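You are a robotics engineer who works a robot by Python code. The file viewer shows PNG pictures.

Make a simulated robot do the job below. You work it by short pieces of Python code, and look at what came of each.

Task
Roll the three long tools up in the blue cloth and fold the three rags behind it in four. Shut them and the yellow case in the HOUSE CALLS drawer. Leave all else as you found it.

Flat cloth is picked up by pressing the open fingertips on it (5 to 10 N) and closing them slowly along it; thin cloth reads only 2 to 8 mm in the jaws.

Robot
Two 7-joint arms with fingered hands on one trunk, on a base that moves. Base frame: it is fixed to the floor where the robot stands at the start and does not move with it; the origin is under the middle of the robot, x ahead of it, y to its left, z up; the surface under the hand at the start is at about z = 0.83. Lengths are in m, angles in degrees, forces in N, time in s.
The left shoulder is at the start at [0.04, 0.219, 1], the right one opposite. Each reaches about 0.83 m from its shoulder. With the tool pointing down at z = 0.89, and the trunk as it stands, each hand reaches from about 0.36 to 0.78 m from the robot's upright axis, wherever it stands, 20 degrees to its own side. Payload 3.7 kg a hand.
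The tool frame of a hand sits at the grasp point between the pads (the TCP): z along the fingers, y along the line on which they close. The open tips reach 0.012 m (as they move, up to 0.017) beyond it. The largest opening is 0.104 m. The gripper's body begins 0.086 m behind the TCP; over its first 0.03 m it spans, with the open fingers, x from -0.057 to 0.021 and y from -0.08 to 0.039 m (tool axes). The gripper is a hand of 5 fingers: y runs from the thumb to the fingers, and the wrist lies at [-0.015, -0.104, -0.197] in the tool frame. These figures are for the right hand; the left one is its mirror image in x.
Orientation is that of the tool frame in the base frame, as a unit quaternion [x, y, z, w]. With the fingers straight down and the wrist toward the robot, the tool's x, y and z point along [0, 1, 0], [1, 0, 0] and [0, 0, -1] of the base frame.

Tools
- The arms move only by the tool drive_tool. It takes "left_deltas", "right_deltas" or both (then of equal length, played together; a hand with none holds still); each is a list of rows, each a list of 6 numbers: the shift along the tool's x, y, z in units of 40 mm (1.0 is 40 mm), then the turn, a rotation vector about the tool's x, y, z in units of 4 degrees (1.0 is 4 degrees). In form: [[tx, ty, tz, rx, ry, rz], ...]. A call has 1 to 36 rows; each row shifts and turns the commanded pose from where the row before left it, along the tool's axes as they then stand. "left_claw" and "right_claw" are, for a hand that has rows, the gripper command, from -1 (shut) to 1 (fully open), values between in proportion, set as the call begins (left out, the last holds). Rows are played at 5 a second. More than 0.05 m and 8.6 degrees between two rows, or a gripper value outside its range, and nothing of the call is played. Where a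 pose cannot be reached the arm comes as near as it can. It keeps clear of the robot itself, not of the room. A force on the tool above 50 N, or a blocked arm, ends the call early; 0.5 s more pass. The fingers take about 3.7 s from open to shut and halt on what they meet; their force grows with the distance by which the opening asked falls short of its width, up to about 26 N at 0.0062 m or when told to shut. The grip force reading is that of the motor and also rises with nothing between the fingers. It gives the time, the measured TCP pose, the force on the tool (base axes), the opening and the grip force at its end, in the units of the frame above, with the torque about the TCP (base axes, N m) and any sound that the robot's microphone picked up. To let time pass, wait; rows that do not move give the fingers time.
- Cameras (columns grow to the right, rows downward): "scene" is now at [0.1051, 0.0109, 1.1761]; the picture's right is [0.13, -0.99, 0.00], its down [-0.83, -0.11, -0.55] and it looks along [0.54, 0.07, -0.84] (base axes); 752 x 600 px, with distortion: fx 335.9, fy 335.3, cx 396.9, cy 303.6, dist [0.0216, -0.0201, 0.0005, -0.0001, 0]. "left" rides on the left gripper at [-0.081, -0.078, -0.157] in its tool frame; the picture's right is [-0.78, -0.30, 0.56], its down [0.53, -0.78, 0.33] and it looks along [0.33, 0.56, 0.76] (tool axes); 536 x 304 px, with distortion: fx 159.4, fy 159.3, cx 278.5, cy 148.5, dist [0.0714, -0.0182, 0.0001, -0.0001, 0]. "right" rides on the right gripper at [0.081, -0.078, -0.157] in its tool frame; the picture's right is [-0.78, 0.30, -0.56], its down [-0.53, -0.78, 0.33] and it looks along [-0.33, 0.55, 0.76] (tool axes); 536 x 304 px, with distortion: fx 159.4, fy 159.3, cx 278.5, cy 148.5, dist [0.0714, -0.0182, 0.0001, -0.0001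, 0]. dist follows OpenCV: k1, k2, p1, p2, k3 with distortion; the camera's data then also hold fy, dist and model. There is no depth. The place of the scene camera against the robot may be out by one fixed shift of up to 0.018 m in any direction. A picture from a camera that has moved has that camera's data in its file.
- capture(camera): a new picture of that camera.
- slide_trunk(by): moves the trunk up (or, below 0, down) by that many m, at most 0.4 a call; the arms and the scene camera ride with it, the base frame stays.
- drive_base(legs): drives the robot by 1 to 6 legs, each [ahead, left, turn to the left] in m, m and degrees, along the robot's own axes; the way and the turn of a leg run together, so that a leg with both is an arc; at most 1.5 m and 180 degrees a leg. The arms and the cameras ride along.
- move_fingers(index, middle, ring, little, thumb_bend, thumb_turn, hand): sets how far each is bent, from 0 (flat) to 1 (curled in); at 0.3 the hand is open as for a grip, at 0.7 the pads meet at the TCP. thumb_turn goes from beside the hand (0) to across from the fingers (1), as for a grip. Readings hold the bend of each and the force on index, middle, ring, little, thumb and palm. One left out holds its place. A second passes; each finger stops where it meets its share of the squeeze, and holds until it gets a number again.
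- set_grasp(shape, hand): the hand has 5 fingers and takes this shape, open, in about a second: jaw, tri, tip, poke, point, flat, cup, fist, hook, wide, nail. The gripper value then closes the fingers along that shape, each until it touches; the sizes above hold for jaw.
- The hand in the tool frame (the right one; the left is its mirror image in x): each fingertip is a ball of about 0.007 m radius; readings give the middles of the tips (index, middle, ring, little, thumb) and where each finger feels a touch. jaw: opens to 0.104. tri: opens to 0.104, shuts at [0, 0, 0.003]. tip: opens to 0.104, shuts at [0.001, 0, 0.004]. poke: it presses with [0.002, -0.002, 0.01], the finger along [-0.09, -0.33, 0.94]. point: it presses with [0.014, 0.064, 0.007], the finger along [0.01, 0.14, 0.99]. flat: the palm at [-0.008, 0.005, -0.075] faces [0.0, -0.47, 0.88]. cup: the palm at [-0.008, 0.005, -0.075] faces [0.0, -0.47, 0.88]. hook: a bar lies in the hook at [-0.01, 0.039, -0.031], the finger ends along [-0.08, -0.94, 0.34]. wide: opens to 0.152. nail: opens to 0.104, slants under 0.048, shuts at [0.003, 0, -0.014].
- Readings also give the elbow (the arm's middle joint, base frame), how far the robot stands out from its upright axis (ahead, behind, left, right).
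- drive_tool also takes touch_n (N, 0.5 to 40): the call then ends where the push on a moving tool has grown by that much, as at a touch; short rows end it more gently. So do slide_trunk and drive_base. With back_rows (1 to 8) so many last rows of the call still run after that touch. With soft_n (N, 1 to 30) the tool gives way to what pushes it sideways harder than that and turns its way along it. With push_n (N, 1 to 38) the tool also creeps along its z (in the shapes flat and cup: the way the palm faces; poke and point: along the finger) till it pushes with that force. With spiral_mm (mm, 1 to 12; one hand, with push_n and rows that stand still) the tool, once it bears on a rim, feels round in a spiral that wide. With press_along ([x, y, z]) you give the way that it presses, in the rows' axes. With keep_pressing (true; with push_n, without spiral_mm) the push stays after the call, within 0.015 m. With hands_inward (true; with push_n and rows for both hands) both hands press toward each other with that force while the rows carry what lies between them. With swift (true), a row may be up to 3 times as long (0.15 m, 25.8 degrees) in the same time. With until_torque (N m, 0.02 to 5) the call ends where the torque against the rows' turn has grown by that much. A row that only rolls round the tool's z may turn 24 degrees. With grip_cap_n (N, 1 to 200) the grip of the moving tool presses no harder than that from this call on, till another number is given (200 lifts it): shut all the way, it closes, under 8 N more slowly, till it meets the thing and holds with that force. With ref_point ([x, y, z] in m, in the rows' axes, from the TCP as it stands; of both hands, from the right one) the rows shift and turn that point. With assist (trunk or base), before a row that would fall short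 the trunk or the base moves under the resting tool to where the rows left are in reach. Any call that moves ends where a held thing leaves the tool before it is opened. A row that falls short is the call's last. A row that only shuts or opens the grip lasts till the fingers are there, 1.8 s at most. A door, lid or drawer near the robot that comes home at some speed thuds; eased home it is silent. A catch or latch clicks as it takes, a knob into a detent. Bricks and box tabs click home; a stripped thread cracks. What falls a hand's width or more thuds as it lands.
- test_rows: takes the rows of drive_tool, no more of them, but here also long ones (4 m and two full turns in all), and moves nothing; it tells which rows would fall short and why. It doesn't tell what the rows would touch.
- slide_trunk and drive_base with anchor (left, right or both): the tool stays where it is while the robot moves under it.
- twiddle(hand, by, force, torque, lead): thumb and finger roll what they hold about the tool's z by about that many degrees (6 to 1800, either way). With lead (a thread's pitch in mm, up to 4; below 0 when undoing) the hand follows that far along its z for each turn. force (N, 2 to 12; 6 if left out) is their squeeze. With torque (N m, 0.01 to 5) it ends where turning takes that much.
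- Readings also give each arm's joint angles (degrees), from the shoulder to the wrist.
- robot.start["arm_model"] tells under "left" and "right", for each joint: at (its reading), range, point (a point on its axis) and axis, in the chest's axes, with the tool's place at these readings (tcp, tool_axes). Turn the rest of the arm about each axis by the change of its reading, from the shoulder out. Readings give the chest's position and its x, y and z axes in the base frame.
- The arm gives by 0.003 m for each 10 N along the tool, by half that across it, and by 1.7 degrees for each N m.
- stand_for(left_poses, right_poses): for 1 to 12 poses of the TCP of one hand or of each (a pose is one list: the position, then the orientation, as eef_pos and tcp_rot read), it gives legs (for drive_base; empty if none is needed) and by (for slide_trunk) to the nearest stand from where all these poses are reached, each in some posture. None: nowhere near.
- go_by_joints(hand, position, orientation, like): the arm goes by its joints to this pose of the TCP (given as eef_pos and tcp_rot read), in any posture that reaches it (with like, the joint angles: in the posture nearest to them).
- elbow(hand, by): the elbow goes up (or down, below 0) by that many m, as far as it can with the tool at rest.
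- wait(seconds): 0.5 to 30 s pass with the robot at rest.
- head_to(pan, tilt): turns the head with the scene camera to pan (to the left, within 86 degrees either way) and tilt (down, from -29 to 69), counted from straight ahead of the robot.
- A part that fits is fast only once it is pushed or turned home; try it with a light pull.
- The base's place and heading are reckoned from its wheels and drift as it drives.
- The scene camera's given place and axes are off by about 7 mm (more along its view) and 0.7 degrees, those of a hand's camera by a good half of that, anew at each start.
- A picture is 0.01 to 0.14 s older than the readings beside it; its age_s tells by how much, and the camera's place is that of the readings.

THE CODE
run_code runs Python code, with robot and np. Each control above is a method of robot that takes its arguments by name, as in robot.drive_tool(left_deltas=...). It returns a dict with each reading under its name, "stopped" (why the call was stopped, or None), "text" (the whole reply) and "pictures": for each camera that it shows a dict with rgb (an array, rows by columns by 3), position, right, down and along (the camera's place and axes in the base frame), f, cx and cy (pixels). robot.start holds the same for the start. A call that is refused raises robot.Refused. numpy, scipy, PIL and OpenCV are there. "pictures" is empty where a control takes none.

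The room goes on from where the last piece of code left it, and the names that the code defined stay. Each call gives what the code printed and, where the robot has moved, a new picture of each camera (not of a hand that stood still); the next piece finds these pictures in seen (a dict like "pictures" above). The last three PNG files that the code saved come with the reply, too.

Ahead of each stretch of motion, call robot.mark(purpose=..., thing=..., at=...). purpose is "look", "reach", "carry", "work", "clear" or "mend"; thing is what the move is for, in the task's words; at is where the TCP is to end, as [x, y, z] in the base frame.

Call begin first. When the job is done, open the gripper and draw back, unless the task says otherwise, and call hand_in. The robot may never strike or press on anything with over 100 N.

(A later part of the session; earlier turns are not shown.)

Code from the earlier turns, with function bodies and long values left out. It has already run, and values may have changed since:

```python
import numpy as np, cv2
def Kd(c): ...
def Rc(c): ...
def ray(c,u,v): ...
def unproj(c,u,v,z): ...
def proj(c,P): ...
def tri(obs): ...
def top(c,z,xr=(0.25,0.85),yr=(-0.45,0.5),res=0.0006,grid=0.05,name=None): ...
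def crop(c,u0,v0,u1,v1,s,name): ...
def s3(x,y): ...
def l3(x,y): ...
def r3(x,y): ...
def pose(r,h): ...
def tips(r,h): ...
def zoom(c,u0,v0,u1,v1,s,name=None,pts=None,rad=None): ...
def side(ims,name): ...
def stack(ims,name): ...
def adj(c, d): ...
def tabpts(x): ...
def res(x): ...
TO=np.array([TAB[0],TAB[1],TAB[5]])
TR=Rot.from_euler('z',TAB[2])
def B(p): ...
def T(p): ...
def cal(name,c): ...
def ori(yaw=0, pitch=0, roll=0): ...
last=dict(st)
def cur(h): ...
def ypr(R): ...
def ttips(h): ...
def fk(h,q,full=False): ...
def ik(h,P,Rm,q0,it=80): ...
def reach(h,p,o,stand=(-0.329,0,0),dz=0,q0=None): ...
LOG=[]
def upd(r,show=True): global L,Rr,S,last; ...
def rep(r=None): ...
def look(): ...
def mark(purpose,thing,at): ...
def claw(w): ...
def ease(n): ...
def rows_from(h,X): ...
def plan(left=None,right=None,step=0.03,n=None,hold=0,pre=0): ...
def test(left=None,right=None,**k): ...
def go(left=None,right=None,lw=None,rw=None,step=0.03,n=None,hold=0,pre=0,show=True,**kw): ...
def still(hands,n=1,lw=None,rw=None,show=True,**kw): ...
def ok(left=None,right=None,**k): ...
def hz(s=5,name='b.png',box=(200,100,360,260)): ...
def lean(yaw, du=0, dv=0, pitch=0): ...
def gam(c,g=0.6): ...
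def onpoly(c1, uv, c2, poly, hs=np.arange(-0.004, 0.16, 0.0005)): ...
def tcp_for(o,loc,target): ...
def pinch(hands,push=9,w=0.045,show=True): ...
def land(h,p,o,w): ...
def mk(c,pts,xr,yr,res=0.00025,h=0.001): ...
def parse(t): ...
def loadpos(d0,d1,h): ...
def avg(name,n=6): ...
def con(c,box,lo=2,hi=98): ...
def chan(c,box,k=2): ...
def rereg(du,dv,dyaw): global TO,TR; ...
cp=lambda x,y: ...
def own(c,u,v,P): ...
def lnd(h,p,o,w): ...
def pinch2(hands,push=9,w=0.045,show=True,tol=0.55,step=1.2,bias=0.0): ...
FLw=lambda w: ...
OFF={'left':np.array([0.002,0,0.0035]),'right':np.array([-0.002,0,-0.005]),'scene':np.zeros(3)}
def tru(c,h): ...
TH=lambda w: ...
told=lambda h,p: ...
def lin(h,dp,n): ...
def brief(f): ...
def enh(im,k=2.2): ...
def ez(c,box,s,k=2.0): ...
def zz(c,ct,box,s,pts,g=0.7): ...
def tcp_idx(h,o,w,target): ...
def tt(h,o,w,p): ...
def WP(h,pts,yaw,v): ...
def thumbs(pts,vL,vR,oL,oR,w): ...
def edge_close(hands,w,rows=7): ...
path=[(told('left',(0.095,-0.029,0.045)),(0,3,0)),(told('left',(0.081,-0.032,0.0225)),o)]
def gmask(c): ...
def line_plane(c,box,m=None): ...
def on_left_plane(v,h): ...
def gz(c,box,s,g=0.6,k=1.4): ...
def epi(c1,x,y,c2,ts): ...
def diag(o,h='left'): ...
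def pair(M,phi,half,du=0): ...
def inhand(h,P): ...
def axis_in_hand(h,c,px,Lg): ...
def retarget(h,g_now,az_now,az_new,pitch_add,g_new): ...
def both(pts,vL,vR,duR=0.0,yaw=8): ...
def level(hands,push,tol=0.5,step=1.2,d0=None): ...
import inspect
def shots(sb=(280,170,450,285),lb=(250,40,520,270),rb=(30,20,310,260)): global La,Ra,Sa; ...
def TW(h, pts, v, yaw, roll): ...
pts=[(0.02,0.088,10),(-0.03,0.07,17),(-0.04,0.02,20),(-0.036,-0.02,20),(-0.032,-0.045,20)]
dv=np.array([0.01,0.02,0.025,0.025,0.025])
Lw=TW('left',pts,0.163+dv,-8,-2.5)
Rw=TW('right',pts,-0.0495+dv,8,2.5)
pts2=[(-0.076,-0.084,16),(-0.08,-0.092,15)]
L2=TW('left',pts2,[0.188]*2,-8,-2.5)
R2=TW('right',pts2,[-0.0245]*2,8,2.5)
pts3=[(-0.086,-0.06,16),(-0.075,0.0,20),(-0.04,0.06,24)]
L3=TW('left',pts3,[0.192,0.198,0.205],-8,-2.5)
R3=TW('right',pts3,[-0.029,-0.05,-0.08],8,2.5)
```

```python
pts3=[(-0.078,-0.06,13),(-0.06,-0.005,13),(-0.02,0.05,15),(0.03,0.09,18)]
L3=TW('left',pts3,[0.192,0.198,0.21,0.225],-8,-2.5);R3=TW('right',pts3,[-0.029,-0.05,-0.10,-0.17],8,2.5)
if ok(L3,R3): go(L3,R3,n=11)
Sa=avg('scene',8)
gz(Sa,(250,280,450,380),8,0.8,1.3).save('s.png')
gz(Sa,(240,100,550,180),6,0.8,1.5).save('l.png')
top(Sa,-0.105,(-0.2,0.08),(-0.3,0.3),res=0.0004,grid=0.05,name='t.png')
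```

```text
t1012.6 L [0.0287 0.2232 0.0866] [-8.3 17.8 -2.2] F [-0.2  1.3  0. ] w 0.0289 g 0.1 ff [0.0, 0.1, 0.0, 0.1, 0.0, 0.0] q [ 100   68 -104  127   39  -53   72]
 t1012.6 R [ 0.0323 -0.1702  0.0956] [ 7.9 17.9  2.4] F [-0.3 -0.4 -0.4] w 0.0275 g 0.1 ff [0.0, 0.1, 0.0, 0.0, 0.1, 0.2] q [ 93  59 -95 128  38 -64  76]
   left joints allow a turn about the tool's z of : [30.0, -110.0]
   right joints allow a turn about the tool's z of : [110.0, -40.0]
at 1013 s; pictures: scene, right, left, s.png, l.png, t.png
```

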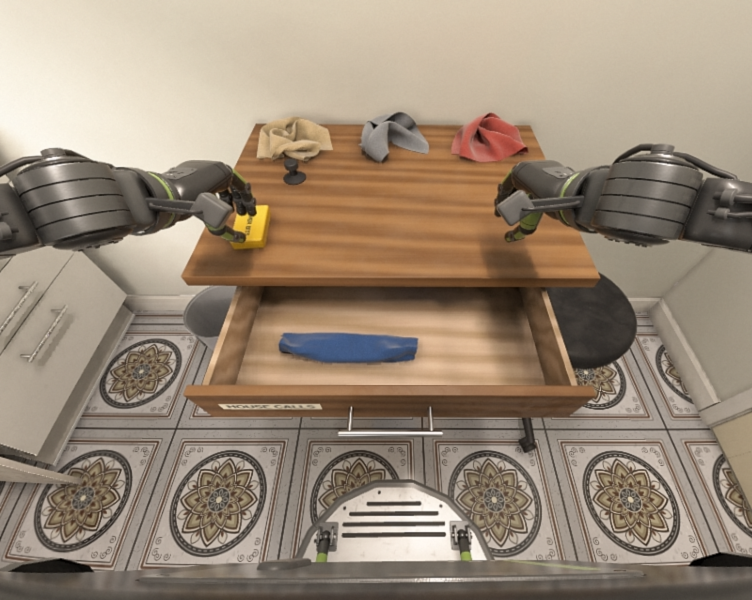

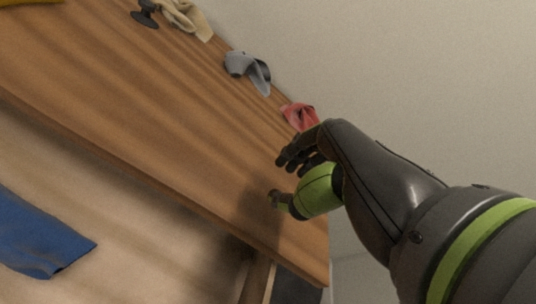

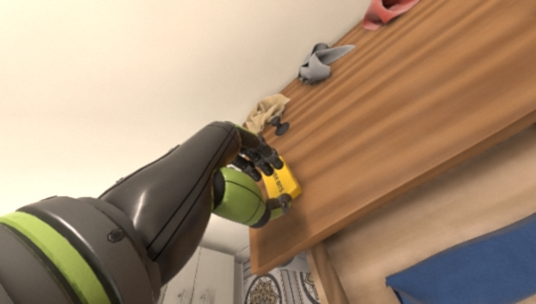

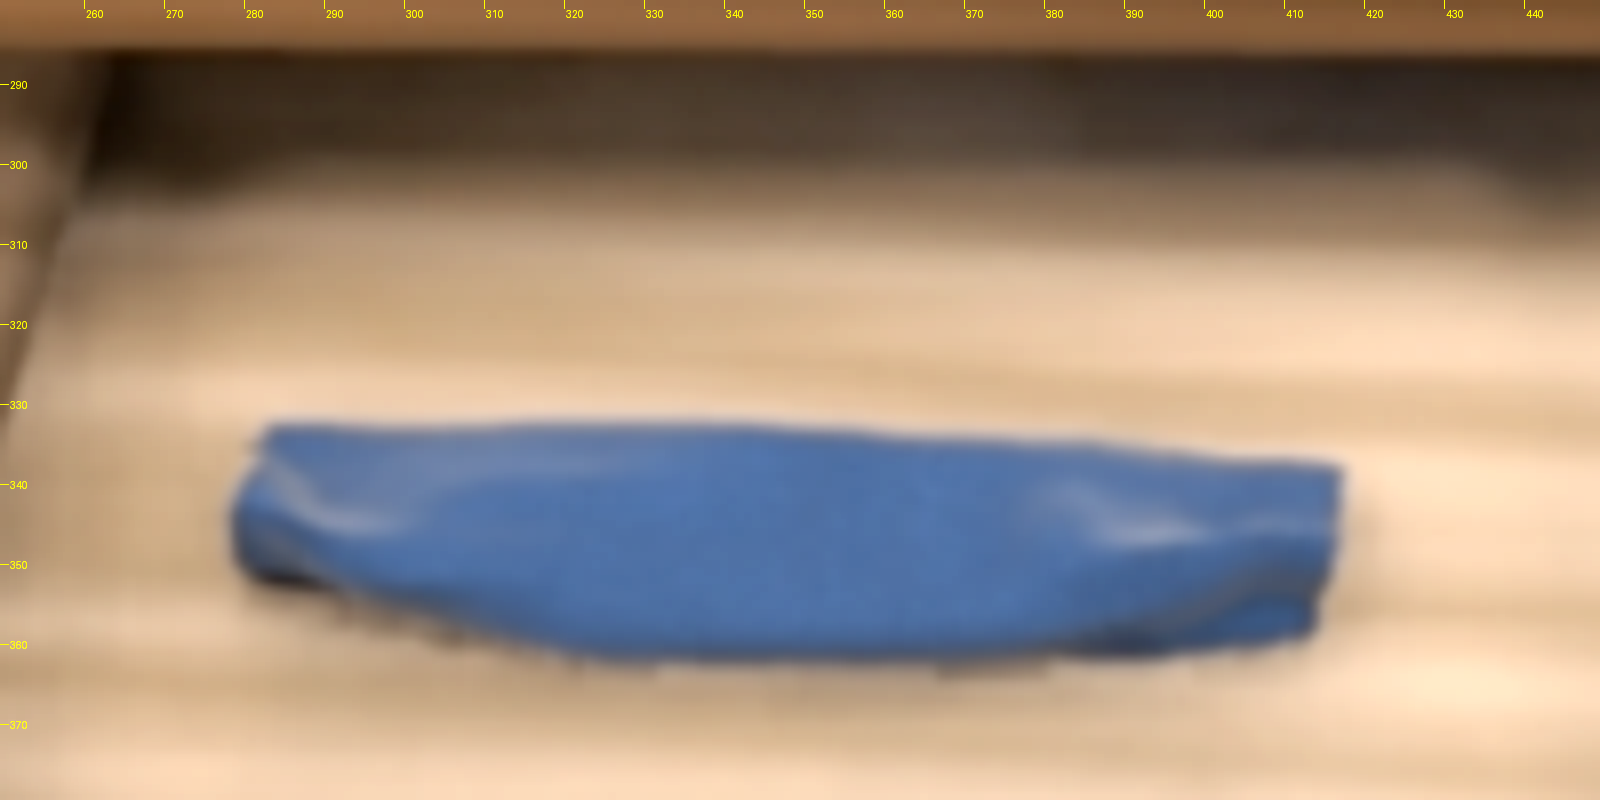

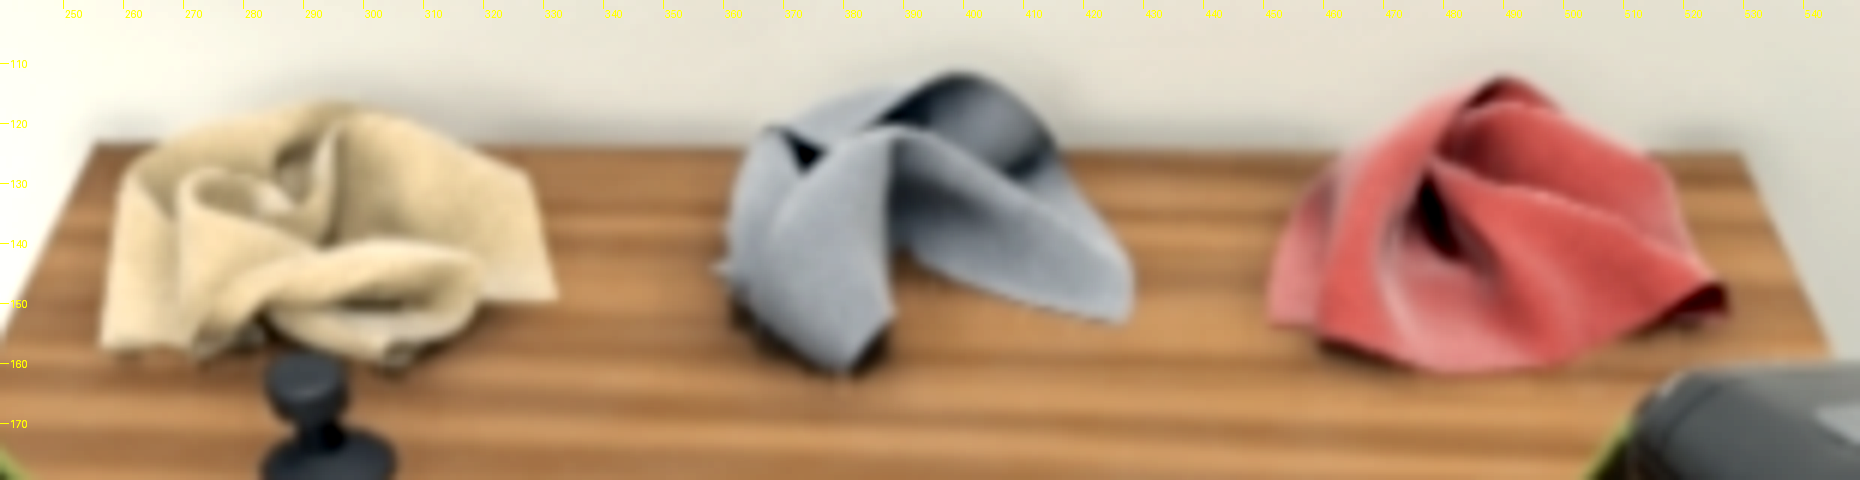

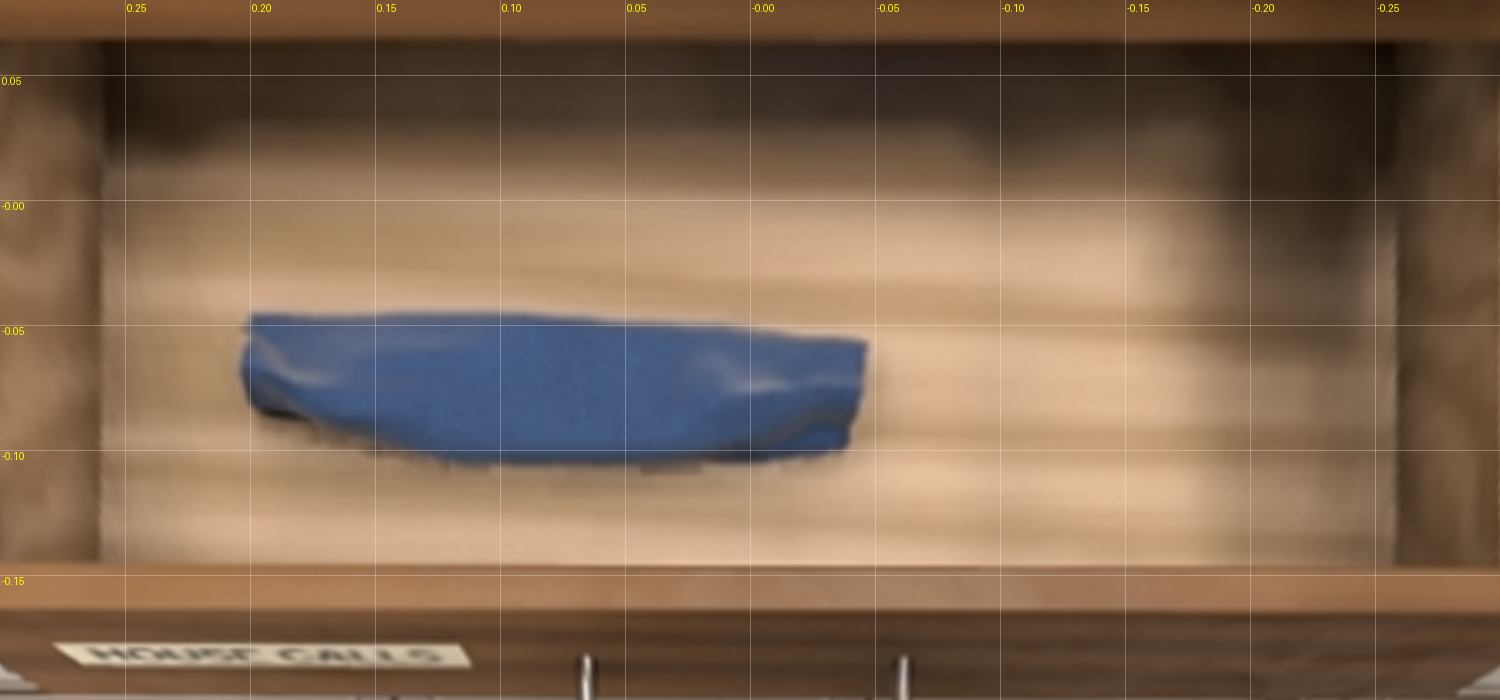

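```python
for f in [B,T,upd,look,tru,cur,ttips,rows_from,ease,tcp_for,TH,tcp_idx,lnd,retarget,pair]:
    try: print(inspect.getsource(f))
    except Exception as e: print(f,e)
print(path)
print(list(last.keys()))
print(LOG[-1][-1800:])
print(TO,TR.as_euler('xyz',degrees=True))
```

```text
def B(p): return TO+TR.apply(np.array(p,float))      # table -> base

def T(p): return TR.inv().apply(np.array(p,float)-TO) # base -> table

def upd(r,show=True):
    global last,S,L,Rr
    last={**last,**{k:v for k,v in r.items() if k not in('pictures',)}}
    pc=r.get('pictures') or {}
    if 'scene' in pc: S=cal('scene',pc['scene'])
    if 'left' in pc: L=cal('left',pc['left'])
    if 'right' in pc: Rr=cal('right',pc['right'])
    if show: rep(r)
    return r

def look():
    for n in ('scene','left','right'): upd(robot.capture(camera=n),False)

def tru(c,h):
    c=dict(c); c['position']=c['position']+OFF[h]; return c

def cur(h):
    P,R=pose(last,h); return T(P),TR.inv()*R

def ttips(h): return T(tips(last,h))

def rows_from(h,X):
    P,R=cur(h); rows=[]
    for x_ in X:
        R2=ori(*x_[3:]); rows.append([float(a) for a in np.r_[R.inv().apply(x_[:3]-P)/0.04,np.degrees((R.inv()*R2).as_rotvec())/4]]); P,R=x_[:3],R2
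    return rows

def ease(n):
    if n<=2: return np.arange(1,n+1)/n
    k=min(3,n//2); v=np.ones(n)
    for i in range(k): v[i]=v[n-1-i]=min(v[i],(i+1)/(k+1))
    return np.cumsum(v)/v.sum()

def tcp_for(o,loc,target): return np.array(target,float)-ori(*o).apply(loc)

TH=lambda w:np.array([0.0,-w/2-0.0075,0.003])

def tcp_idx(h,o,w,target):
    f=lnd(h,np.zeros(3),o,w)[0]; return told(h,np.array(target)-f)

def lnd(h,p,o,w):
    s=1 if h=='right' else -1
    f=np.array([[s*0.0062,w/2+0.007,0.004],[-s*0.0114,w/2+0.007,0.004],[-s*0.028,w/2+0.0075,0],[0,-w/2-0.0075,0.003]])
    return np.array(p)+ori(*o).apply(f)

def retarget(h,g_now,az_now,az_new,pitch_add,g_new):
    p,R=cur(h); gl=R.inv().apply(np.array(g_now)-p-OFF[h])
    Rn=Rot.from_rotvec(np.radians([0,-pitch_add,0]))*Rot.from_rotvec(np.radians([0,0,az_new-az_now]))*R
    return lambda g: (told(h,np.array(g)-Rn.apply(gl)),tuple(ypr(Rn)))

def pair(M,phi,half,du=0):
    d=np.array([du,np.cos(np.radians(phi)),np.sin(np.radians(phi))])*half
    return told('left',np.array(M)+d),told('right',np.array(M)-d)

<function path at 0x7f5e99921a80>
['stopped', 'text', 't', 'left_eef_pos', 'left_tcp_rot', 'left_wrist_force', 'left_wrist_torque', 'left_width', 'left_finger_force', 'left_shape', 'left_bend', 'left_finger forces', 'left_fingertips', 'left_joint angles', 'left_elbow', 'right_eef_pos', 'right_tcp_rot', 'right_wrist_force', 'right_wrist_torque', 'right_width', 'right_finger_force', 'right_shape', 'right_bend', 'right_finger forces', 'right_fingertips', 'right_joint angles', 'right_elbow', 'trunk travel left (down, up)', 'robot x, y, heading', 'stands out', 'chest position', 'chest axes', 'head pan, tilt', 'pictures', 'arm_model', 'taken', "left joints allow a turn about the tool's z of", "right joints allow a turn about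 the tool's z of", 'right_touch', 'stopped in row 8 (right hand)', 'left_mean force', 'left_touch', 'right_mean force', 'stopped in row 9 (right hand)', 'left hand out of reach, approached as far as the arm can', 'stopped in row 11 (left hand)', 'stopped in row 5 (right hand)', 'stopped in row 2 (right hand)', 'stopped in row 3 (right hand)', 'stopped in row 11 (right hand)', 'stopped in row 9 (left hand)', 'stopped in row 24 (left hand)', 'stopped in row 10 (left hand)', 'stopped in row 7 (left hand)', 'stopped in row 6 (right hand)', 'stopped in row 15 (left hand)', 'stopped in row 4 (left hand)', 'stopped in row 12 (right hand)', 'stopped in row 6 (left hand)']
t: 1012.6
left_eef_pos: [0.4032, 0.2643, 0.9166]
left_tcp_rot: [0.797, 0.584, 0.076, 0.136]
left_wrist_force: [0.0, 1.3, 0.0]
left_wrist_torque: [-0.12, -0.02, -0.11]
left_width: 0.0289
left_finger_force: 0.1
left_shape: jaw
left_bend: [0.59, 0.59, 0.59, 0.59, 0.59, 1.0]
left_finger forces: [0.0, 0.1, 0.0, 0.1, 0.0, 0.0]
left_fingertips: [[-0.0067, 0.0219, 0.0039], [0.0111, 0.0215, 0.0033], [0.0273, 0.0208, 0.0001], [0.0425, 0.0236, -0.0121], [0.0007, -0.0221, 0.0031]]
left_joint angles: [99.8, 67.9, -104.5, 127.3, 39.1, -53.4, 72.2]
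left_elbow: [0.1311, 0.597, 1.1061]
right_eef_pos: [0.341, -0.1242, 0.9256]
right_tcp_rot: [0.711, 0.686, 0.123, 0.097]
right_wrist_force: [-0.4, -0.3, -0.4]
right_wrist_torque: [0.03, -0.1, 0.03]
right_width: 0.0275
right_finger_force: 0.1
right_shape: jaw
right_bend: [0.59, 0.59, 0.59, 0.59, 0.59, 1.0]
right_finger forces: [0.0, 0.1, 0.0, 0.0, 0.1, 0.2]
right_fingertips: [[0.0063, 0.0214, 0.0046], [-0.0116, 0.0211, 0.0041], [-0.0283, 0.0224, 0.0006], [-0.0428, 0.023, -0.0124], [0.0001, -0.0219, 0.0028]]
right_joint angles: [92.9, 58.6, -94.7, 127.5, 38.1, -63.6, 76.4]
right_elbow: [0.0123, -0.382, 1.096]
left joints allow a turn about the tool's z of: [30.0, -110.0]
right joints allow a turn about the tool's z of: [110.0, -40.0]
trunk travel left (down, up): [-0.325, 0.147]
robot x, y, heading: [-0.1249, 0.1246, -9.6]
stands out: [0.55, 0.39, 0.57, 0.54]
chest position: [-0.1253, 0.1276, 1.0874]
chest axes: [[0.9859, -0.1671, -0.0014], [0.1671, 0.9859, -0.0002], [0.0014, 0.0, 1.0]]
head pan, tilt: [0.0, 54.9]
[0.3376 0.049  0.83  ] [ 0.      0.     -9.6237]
at 1013 s; pictures: none, as the robot has not moved
```

```python
import re
def short(h,wps):
    a=plan(wps if h=='left' else None,wps if h=='right' else None,0.045)
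    t=robot.test_rows(**a)['text']
    if t.startswith('every row is in reach'): return 'ok'
    return t.split('\n')[0][:170]
for p in (30,45,60):
    for u in (0.32,0.35,0.38,0.41):
        print(p,u,'R',short('right',[((u,-0.2,0.05),(5,p,0))]))
for p in (45,60):
    for u in (0.32,0.35,0.38):
        print(p,u,'Rgray',short('right',[((u,0.0,0.05),(15,p,0))]))
```

```text
30 0.32 R ok
30 0.35 R ok
30 0.38 R right hand would fall short: row 10, 11 (row 10: the arm is stretched; short by 0.008 m and 0.0 degrees; no clear posture reaches the last pose from here; it does with th
30 0.41 R right hand would fall short: row 10, 11, 12 (row 10: the arm is stretched; short by 0.019 m and 1.0 degrees; no clear posture reaches the last pose from here; it does wit
45 0.32 R ok
45 0.35 R ok
45 0.38 R right hand would fall short: row 11 (row 11: the arm is stretched; short by 0.007 m and 1.0 degrees; the last pose is in reach with the trunk moved by -0.05 m; with assis
45 0.41 R right hand would fall short: row 11, 12 (row 11: the arm is stretched; short by 0.021 m and 2.0 degrees; no clear posture reaches the last pose from here; it does with th
60 0.32 R ok
60 0.35 R ok
60 0.38 R right hand would fall short: row 11 (row 11: joint 7 at its end (1 is at the shoulder); short by 0.012 m and 1.0 degrees; the last pose is in reach with the trunk moved b
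60 0.41 R right hand would fall short: row 10, 11, 12 (row 10: joint 7 at its end (1 is at the shoulder); short by 0.006 m and 1.0 degrees; no clear posture reaches the last pose f
45 0.32 Rgray ok
45 0.35 Rgray ok
45 0.38 Rgray right hand would fall short: row 11, 12 (row 11: the arm is stretched; short by 0.021 m and 1.0 degrees; no clear posture reaches the last pose from here; it does with th
60 0.32 Rgray ok
60 0.35 Rgray right hand would fall short: row 12 (row 12: the arm is stretched; short by 0.008 m and 1.0 degrees; the last pose is in reach with the trunk moved by -0.05 m; with assis
60 0.38 Rgray right hand would fall short: row 11, 12 (row 11: the arm is stretched; short by 0.023 m and 2.0 degrees; no clear posture reaches the last pose from here; it does with th
at 1013 s; pictures: scene
```

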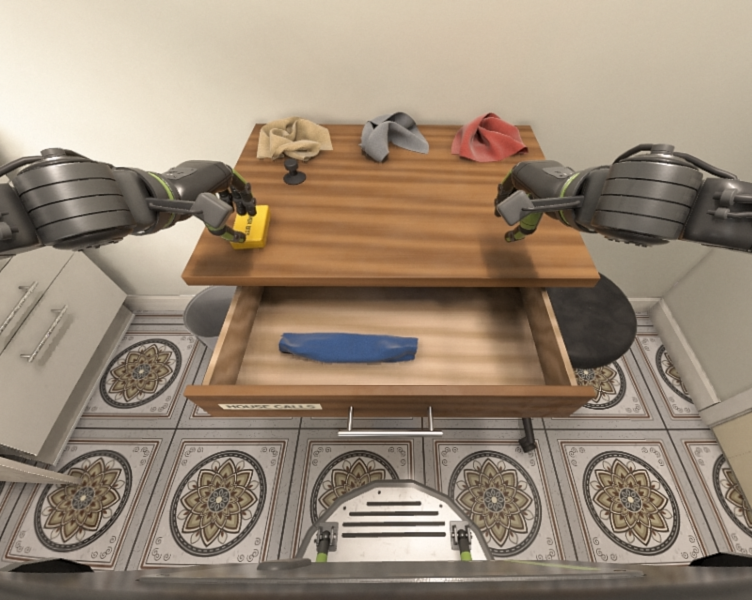

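```python
Rw=[((0.15,-0.2,0.10),(8,24,3)),((0.29,-0.235,0.085),(6,26,4))]
if ok(None,Rw):
    mark('reach','red rag',Rw[-1][0])
    go(None,Rw,rw=0.04,step=0.035)
Ra=avg('right',6);Sa2=avg('scene',4)
gz(Ra,(140,20,360,220),8,0.7,1.5).save('r.png')
top(Sa,0.003,(0.3,0.52),(-0.36,0.36),res=0.0004,grid=0.05,name='t.png')
```

```text
t1015.3 L [0.0285 0.2236 0.0864] [-8.2 17.8 -2.2] F [-0.4  1.2  0. ] w 0.0289 g 0.1 ff [0.0, 0.1, 0.0, 0.0, 0.1, 0.0] q [ 100   68 -104  128   39  -54   72]
 t1015.3 R [ 0.2902 -0.2354  0.0852] [ 6.2 26.1  4. ] F [-0.4 -0.6  0.1] w 0.0389 g 0.1 ff [0.0, 0.0, 0.0, 0.0, 0.0, 0.0] q [  90   35 -100   61   56  -25   48]
   right joints allow a turn about the tool's z of : [80.0, 0.0]
at 1015 s; pictures: scene, right, r.png, t.png
```

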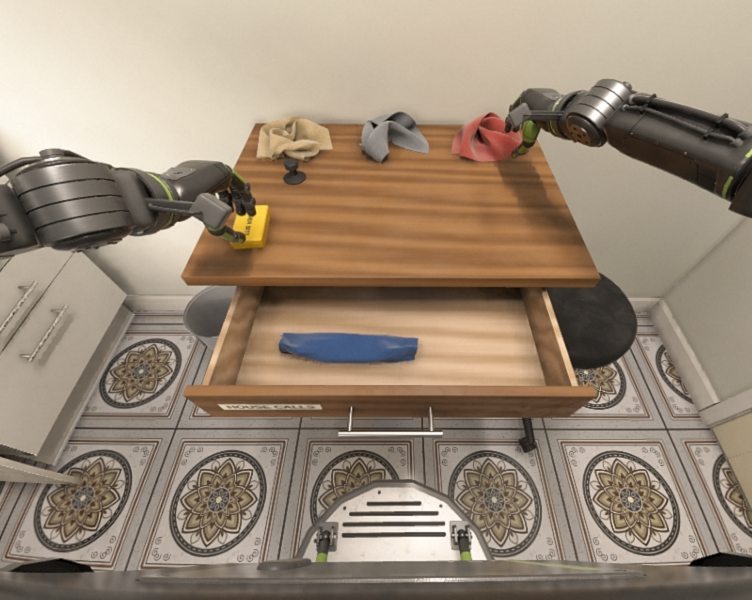

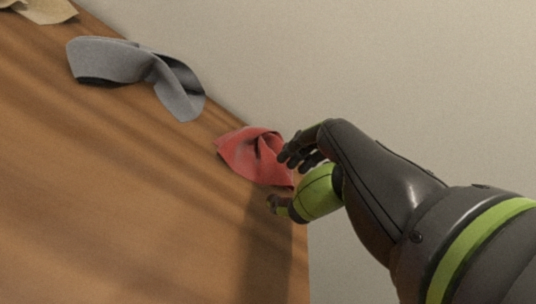

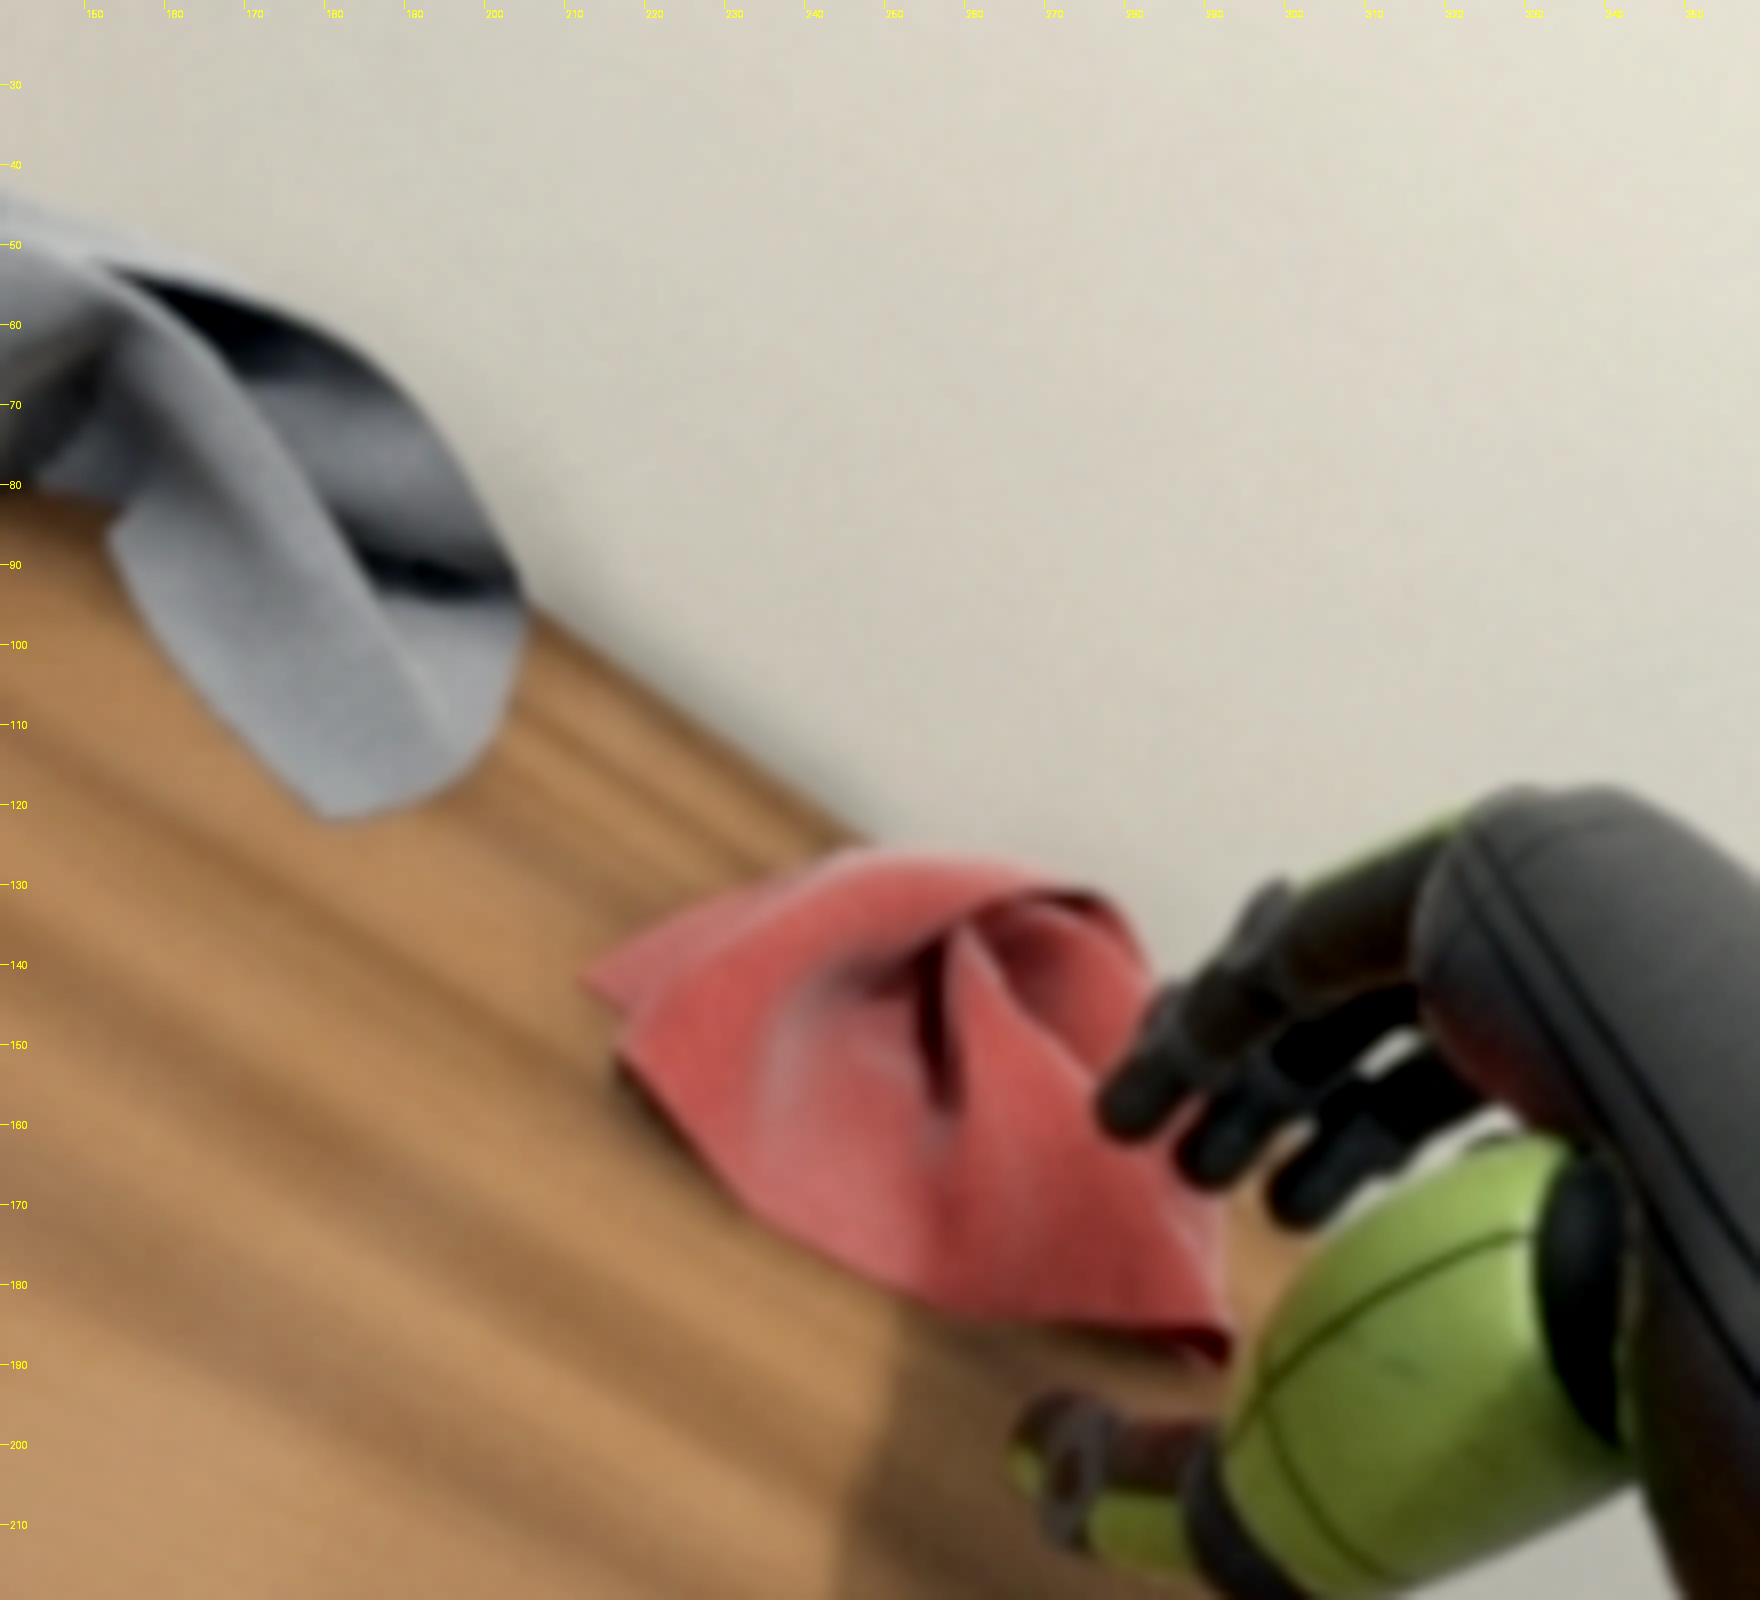

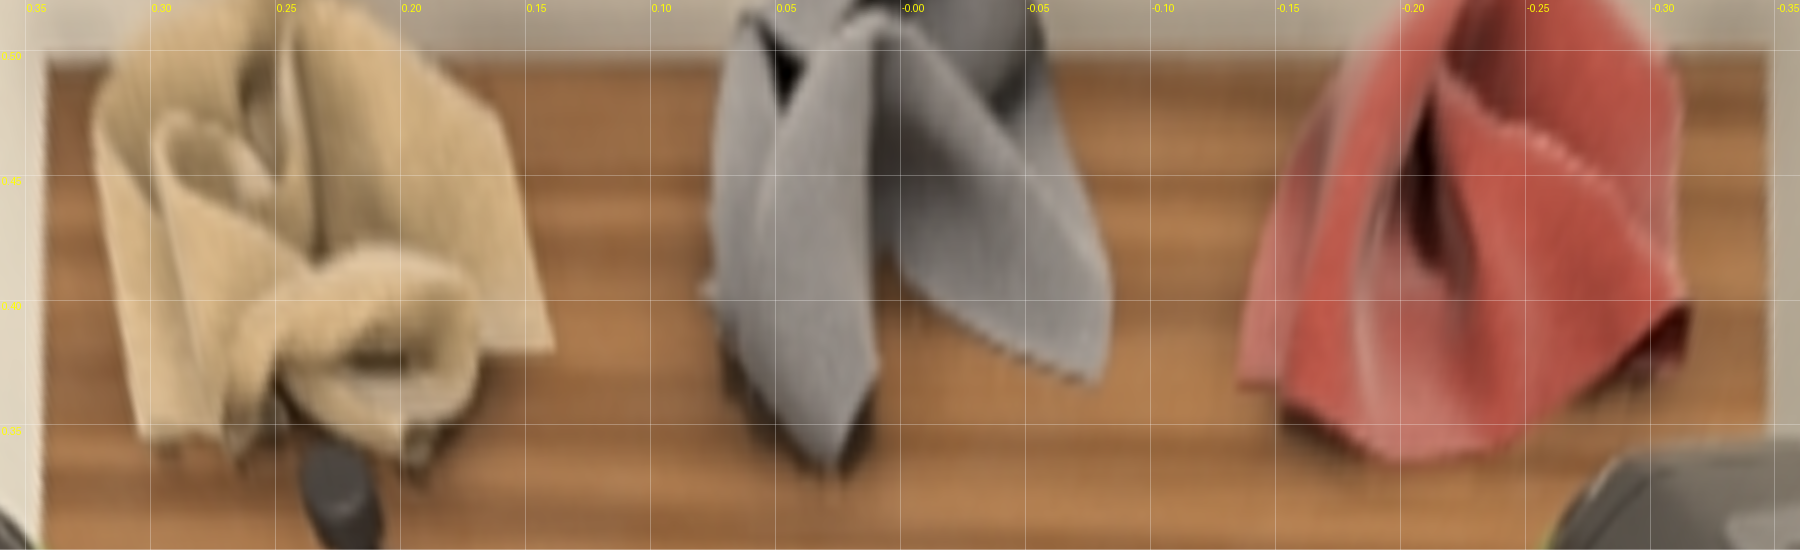

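```python
tr=tru(Ra,'right')
print('apex',tri([(tr,293,186.5),(Sa,525,147.5)]))
print('bottom',tri([(tr,292,190),(Sa,525.5,152)]))
print('Lcorner',tri([(tr,212,141.5),(Sa,449.5,153.5)]))
print('Zfold',tri([(tr,216.5,150),(Sa,457.5,156)]))
print('peak',tri([(tr,259.5,135),(Sa,477,126)]))
side([ez(Ra,(255,160,305,205),18,1.8),ez(Sa,(495,130,540,170),20,1.8)],'r.png')
def sf(h,p,o):
    q=(TR*ori(*o)).as_quat(); P=list(map(float,B(p)))+list(map(float,q))
    r=robot.stand_for(**{h+'_poses':[P]}); return r['text']
for o in [(0,20,0),(0,30,0),(-20,30,0),(0,45,0),(-30,30,0)]:
    print(o,sf('right',(0.38,-0.30,0.02),o))
```

```text
apex (array([ 0.3735, -0.3026,  0.015 ]), [0.0001, 0.0001])
bottom (array([ 0.3824, -0.3113, -0.0007]), [0.0004, 0.0004])
Lcorner (array([ 0.3836, -0.1333, -0.0048]), [0.0016, 0.0016])
Zfold (array([ 0.3657, -0.1494, -0.0005]), [0.0013, 0.0013])
peak (array([ 0.4352, -0.1979,  0.033 ]), [0.0012, 0.0012])
(0, 20, 0) legs: [[0.225, 0.0, 0.0]]
by: 0.0
(0, 30, 0) legs: [[0.15, -0.075, 0.0]]
by: 0.0
(-20, 30, 0) legs: [[0.15, 0.0, 0.0]]
by: 0.0
(0, 45, 0) legs: [[0.15, 0.0, 0.0]]
by: 0.0
(-30, 30, 0) legs: [[0.15, 0.0, 0.0]]
by: -0.1
at 1015 s; pictures: scene, r.png
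```

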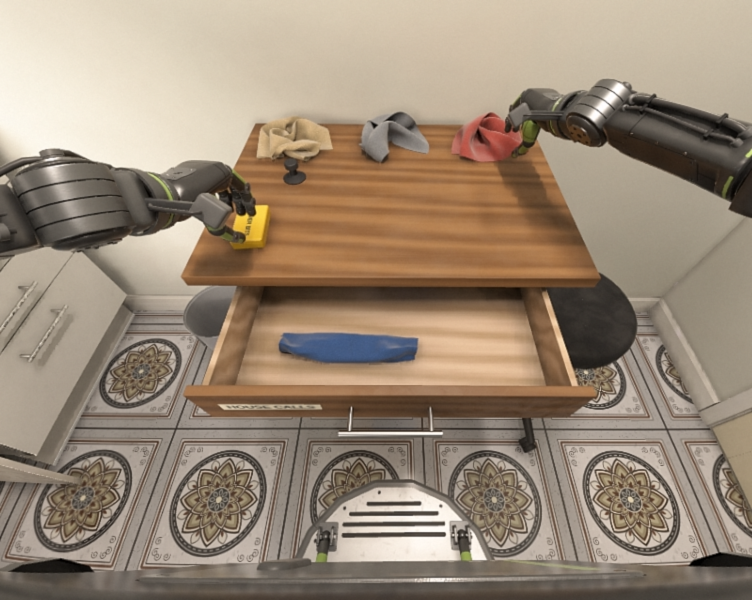

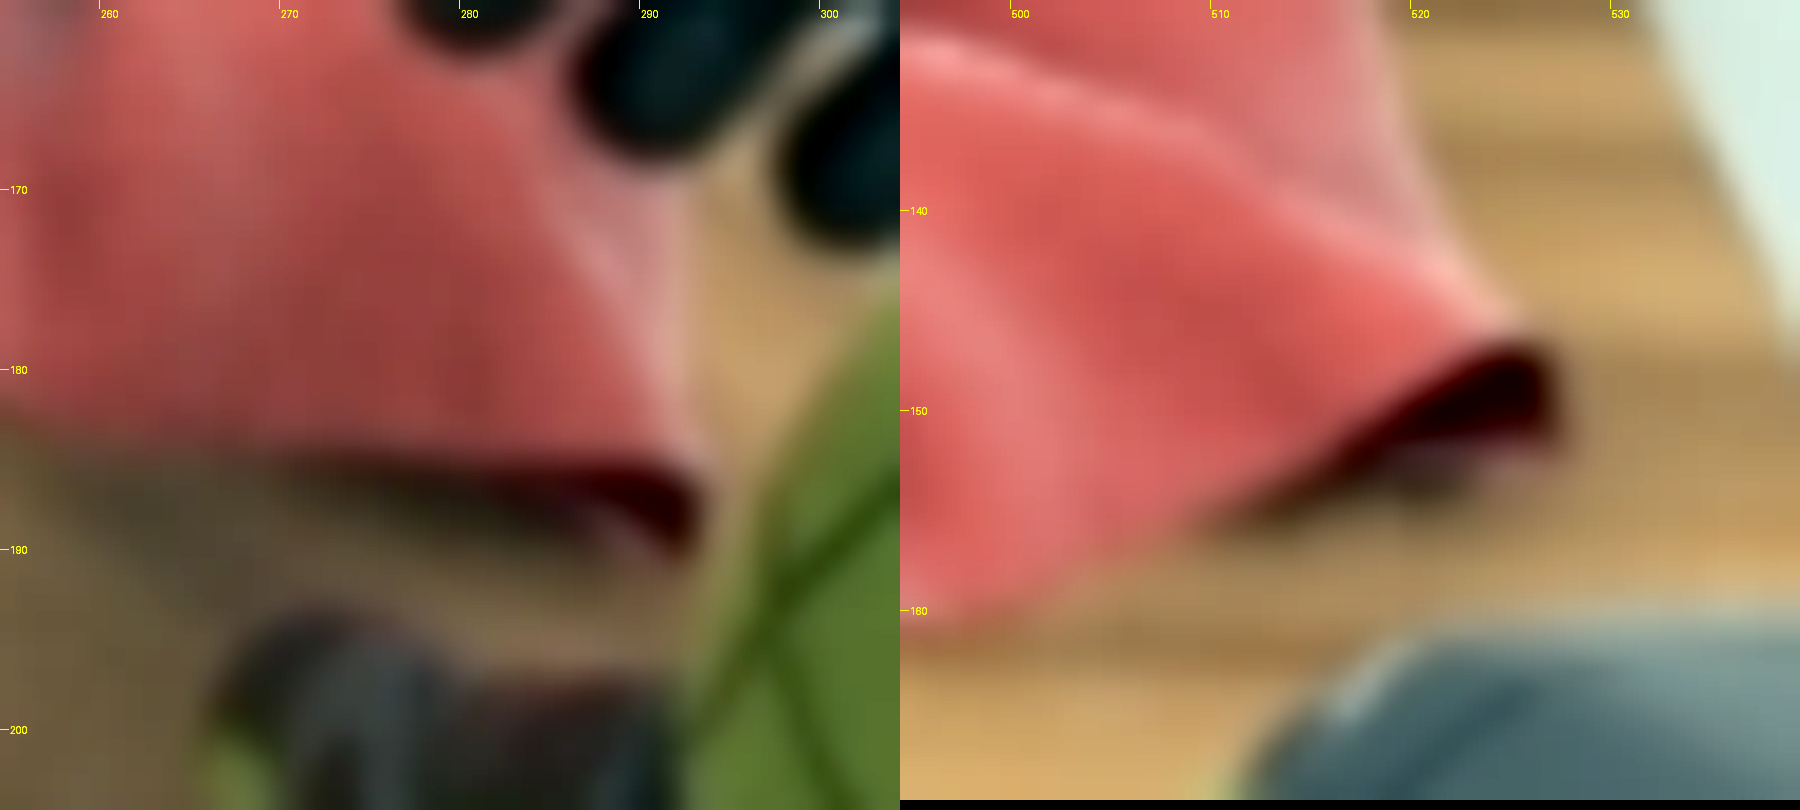

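```python
print(unproj(tr,212,141.5,0.002),unproj(Sa,449.5,153.5,0.002))
mark('reach','red rag',(0.33,-0.15,0.0))
r=robot.set_grasp(shape='point',hand='right'); upd(r)
print(np.array(last['right_fingertips']))
PT={'right':np.array(last['right_fingertips'][0])}
PT['left']=PT['right']*[-1,1,1]
def pt(h,o,p): return (told(h,tcp_for(o,PT[h],p)),o)
o=(6,16,2)
Rw=[pt('right',o,(0.375,-0.17,0.075)),pt('right',o,(0.387,-0.145,0.03))]
print(Rw)
if ok(None,Rw):
    go(None,Rw,step=0.025)
print(ttips('right')+OFF['right'])
Ra=avg('right',4);Sa2=avg('scene',4)
side([gz(Ra,(210,70,350,210),7,0.7,1.5),gz(Sa2,(410,90,530,190),7,0.7,1.5)],'r.png')
```

```text
[ 0.3776 -0.1338  0.002 ] [ 0.3693 -0.1316  0.002 ]
 t1016.9 L [0.0285 0.2236 0.0864] [-8.2 17.8 -2.2] F [-0.4  1.1  0.1] w 0.0289 g 0.1 ff [0.1, 0.2, 0.0, 0.1, 0.0, 0.0] q [ 100   68 -104  128   39  -54   72]
 t1016.9 R [ 0.2901 -0.2358  0.0855] [ 6.2 26.2  4. ] F [-0.3 -0.4  0.1] w 0.0 g 0.2 ff [0.0, 0.0, 0.0, 0.1, 0.0, 0.0] q [  90   35 -100   61   56  -25   49]
[[ 0.0152  0.0632 -0.0006]
 [-0.0096 -0.0069 -0.0561]
 [-0.0253 -0.0093 -0.0601]
 [-0.0372 -0.0106 -0.0614]
 [ 0.0176  0.0329 -0.0262]]
[(array([ 0.3183, -0.1908,  0.0615]), (6, 16, 2)), (array([ 0.3303, -0.1658,  0.0165]), (6, 16, 2))]
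 t1020.4 L [0.0285 0.2244 0.0862] [-8.2 17.8 -2.2] F [-0.2  1.2  0.1] w 0.0289 g 0.0 ff [0.0, 0.0, 0.0, 0.1, 0.1, 0.0] q [ 100   68 -104  128   39  -54   72]
 t1020.4 R [ 0.3294 -0.1649  0.0156] [ 5.5 15.9  2. ] F [-0.2 -0.4 -0.2] w 0.0 g 0.2 ff [0.0, 0.1, 0.0, 0.1, 0.0, 0.0] q [ 79   2 -46   9  48 -33  -1]
   right joints allow a turn about the tool's z of : [10.0, 0.0]
[[ 0.3859 -0.1461  0.0278]
 [ 0.3065 -0.1788  0.0636]
 [ 0.3051 -0.1943  0.0681]
 [ 0.3032 -0.2068  0.071 ]
 [ 0.3485 -0.1457  0.0462]]
at 1020 s; pictures: scene, right, r.png
```

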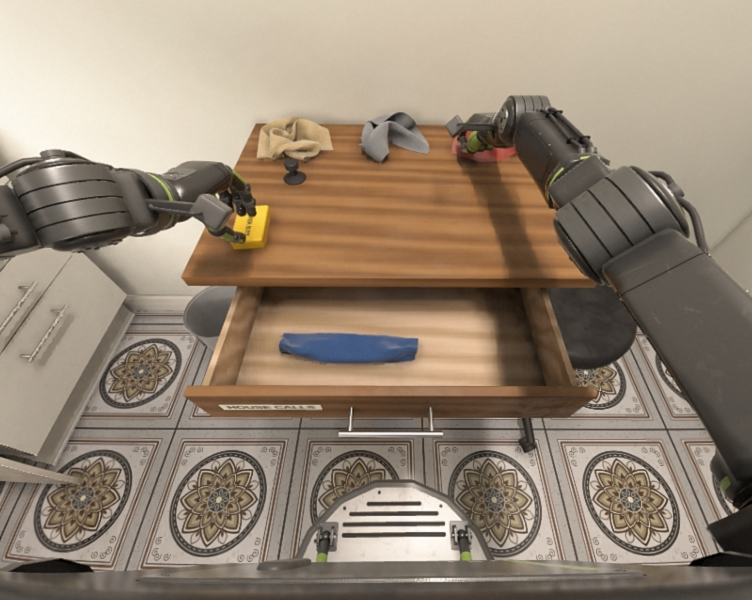

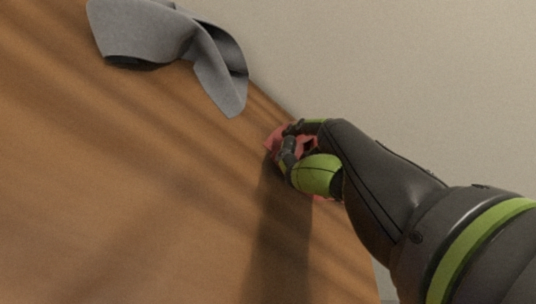

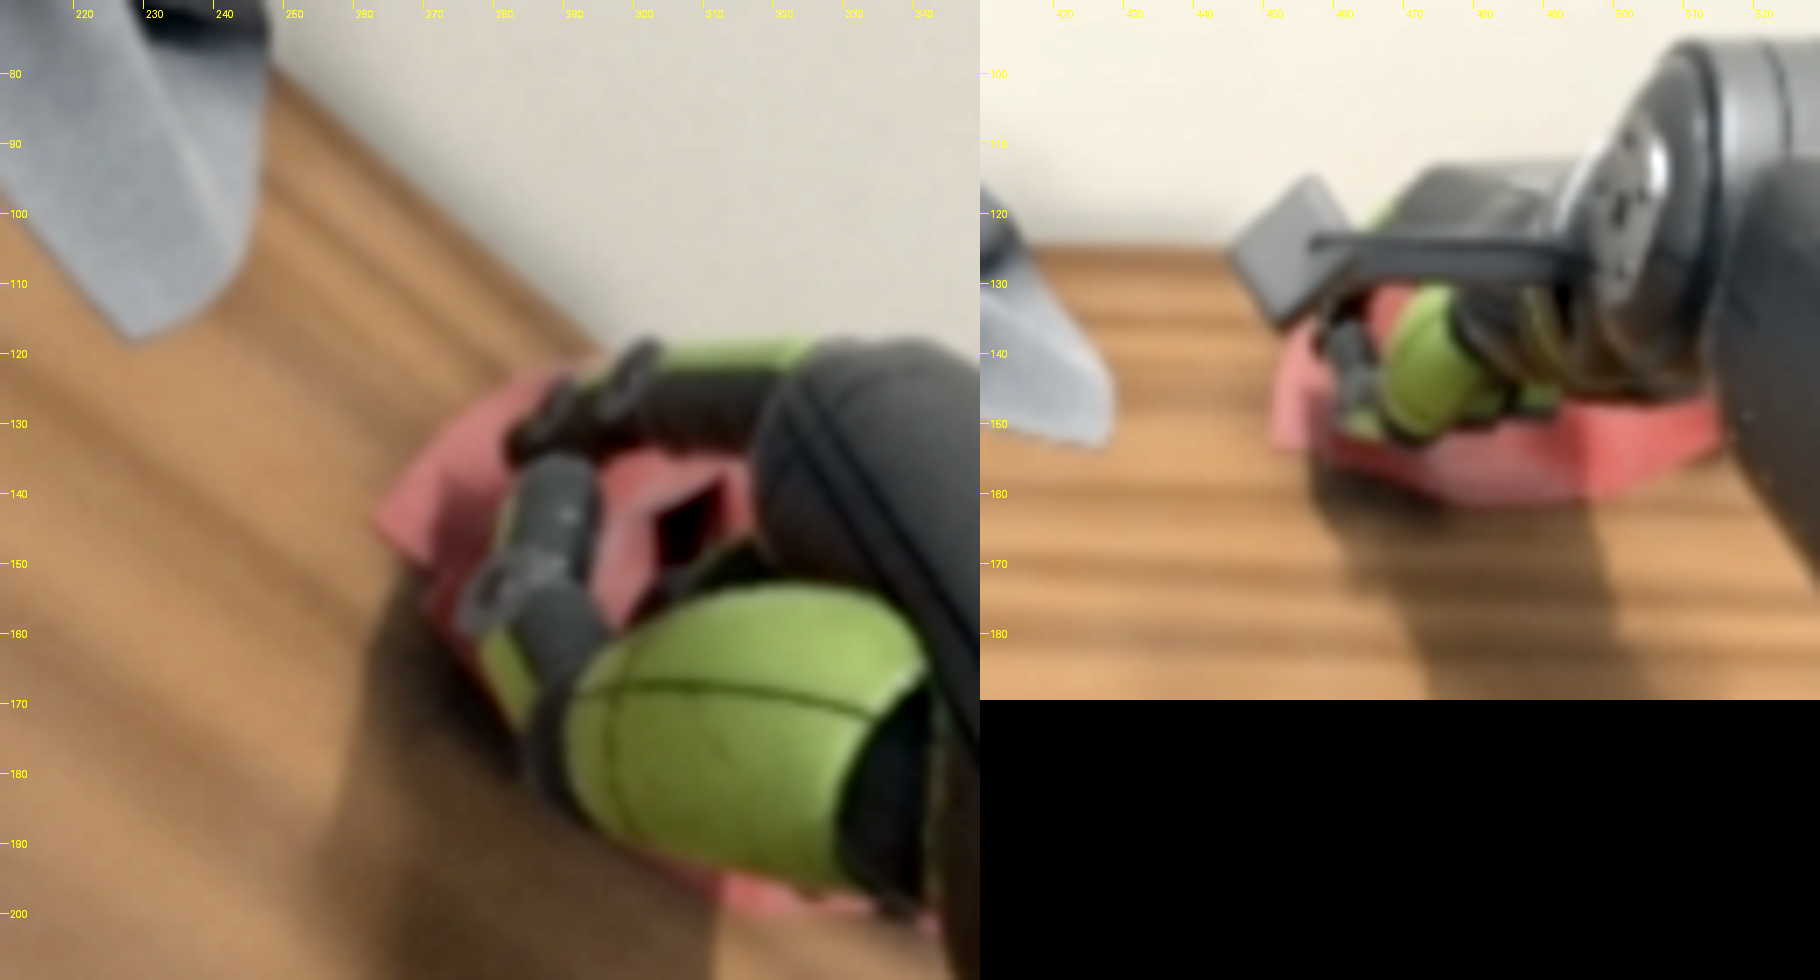

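```python
tr3=tru(Ra,'right')
print(unproj(tr3,262.5,144,0.002),unproj(tr3,270,151,0.002),unproj(tr3,275,129,0.002))
for p in (18,22,26):
    o=(6,p,2)
    print(p,short('right',[pt('right',o,(0.386,-0.145,0.007))]))
print(last['right_elbow'],last['chest position'])
```

```text
[ 0.3699 -0.1306  0.002 ] [ 0.3671 -0.1444  0.002 ] [ 0.4194 -0.1382  0.002 ]
18 right hand would fall short: row 1 (row 1: the arm is stretched; short by 0.025 m and 2.0 degrees; the last pose is in reach with the trunk moved by -0.05 m; with assist 
22 ok
26 ok
[0.1869, -0.142, 1.044] [-0.1239, 0.1284, 1.0878]
at 1020 s; pictures: scene
```

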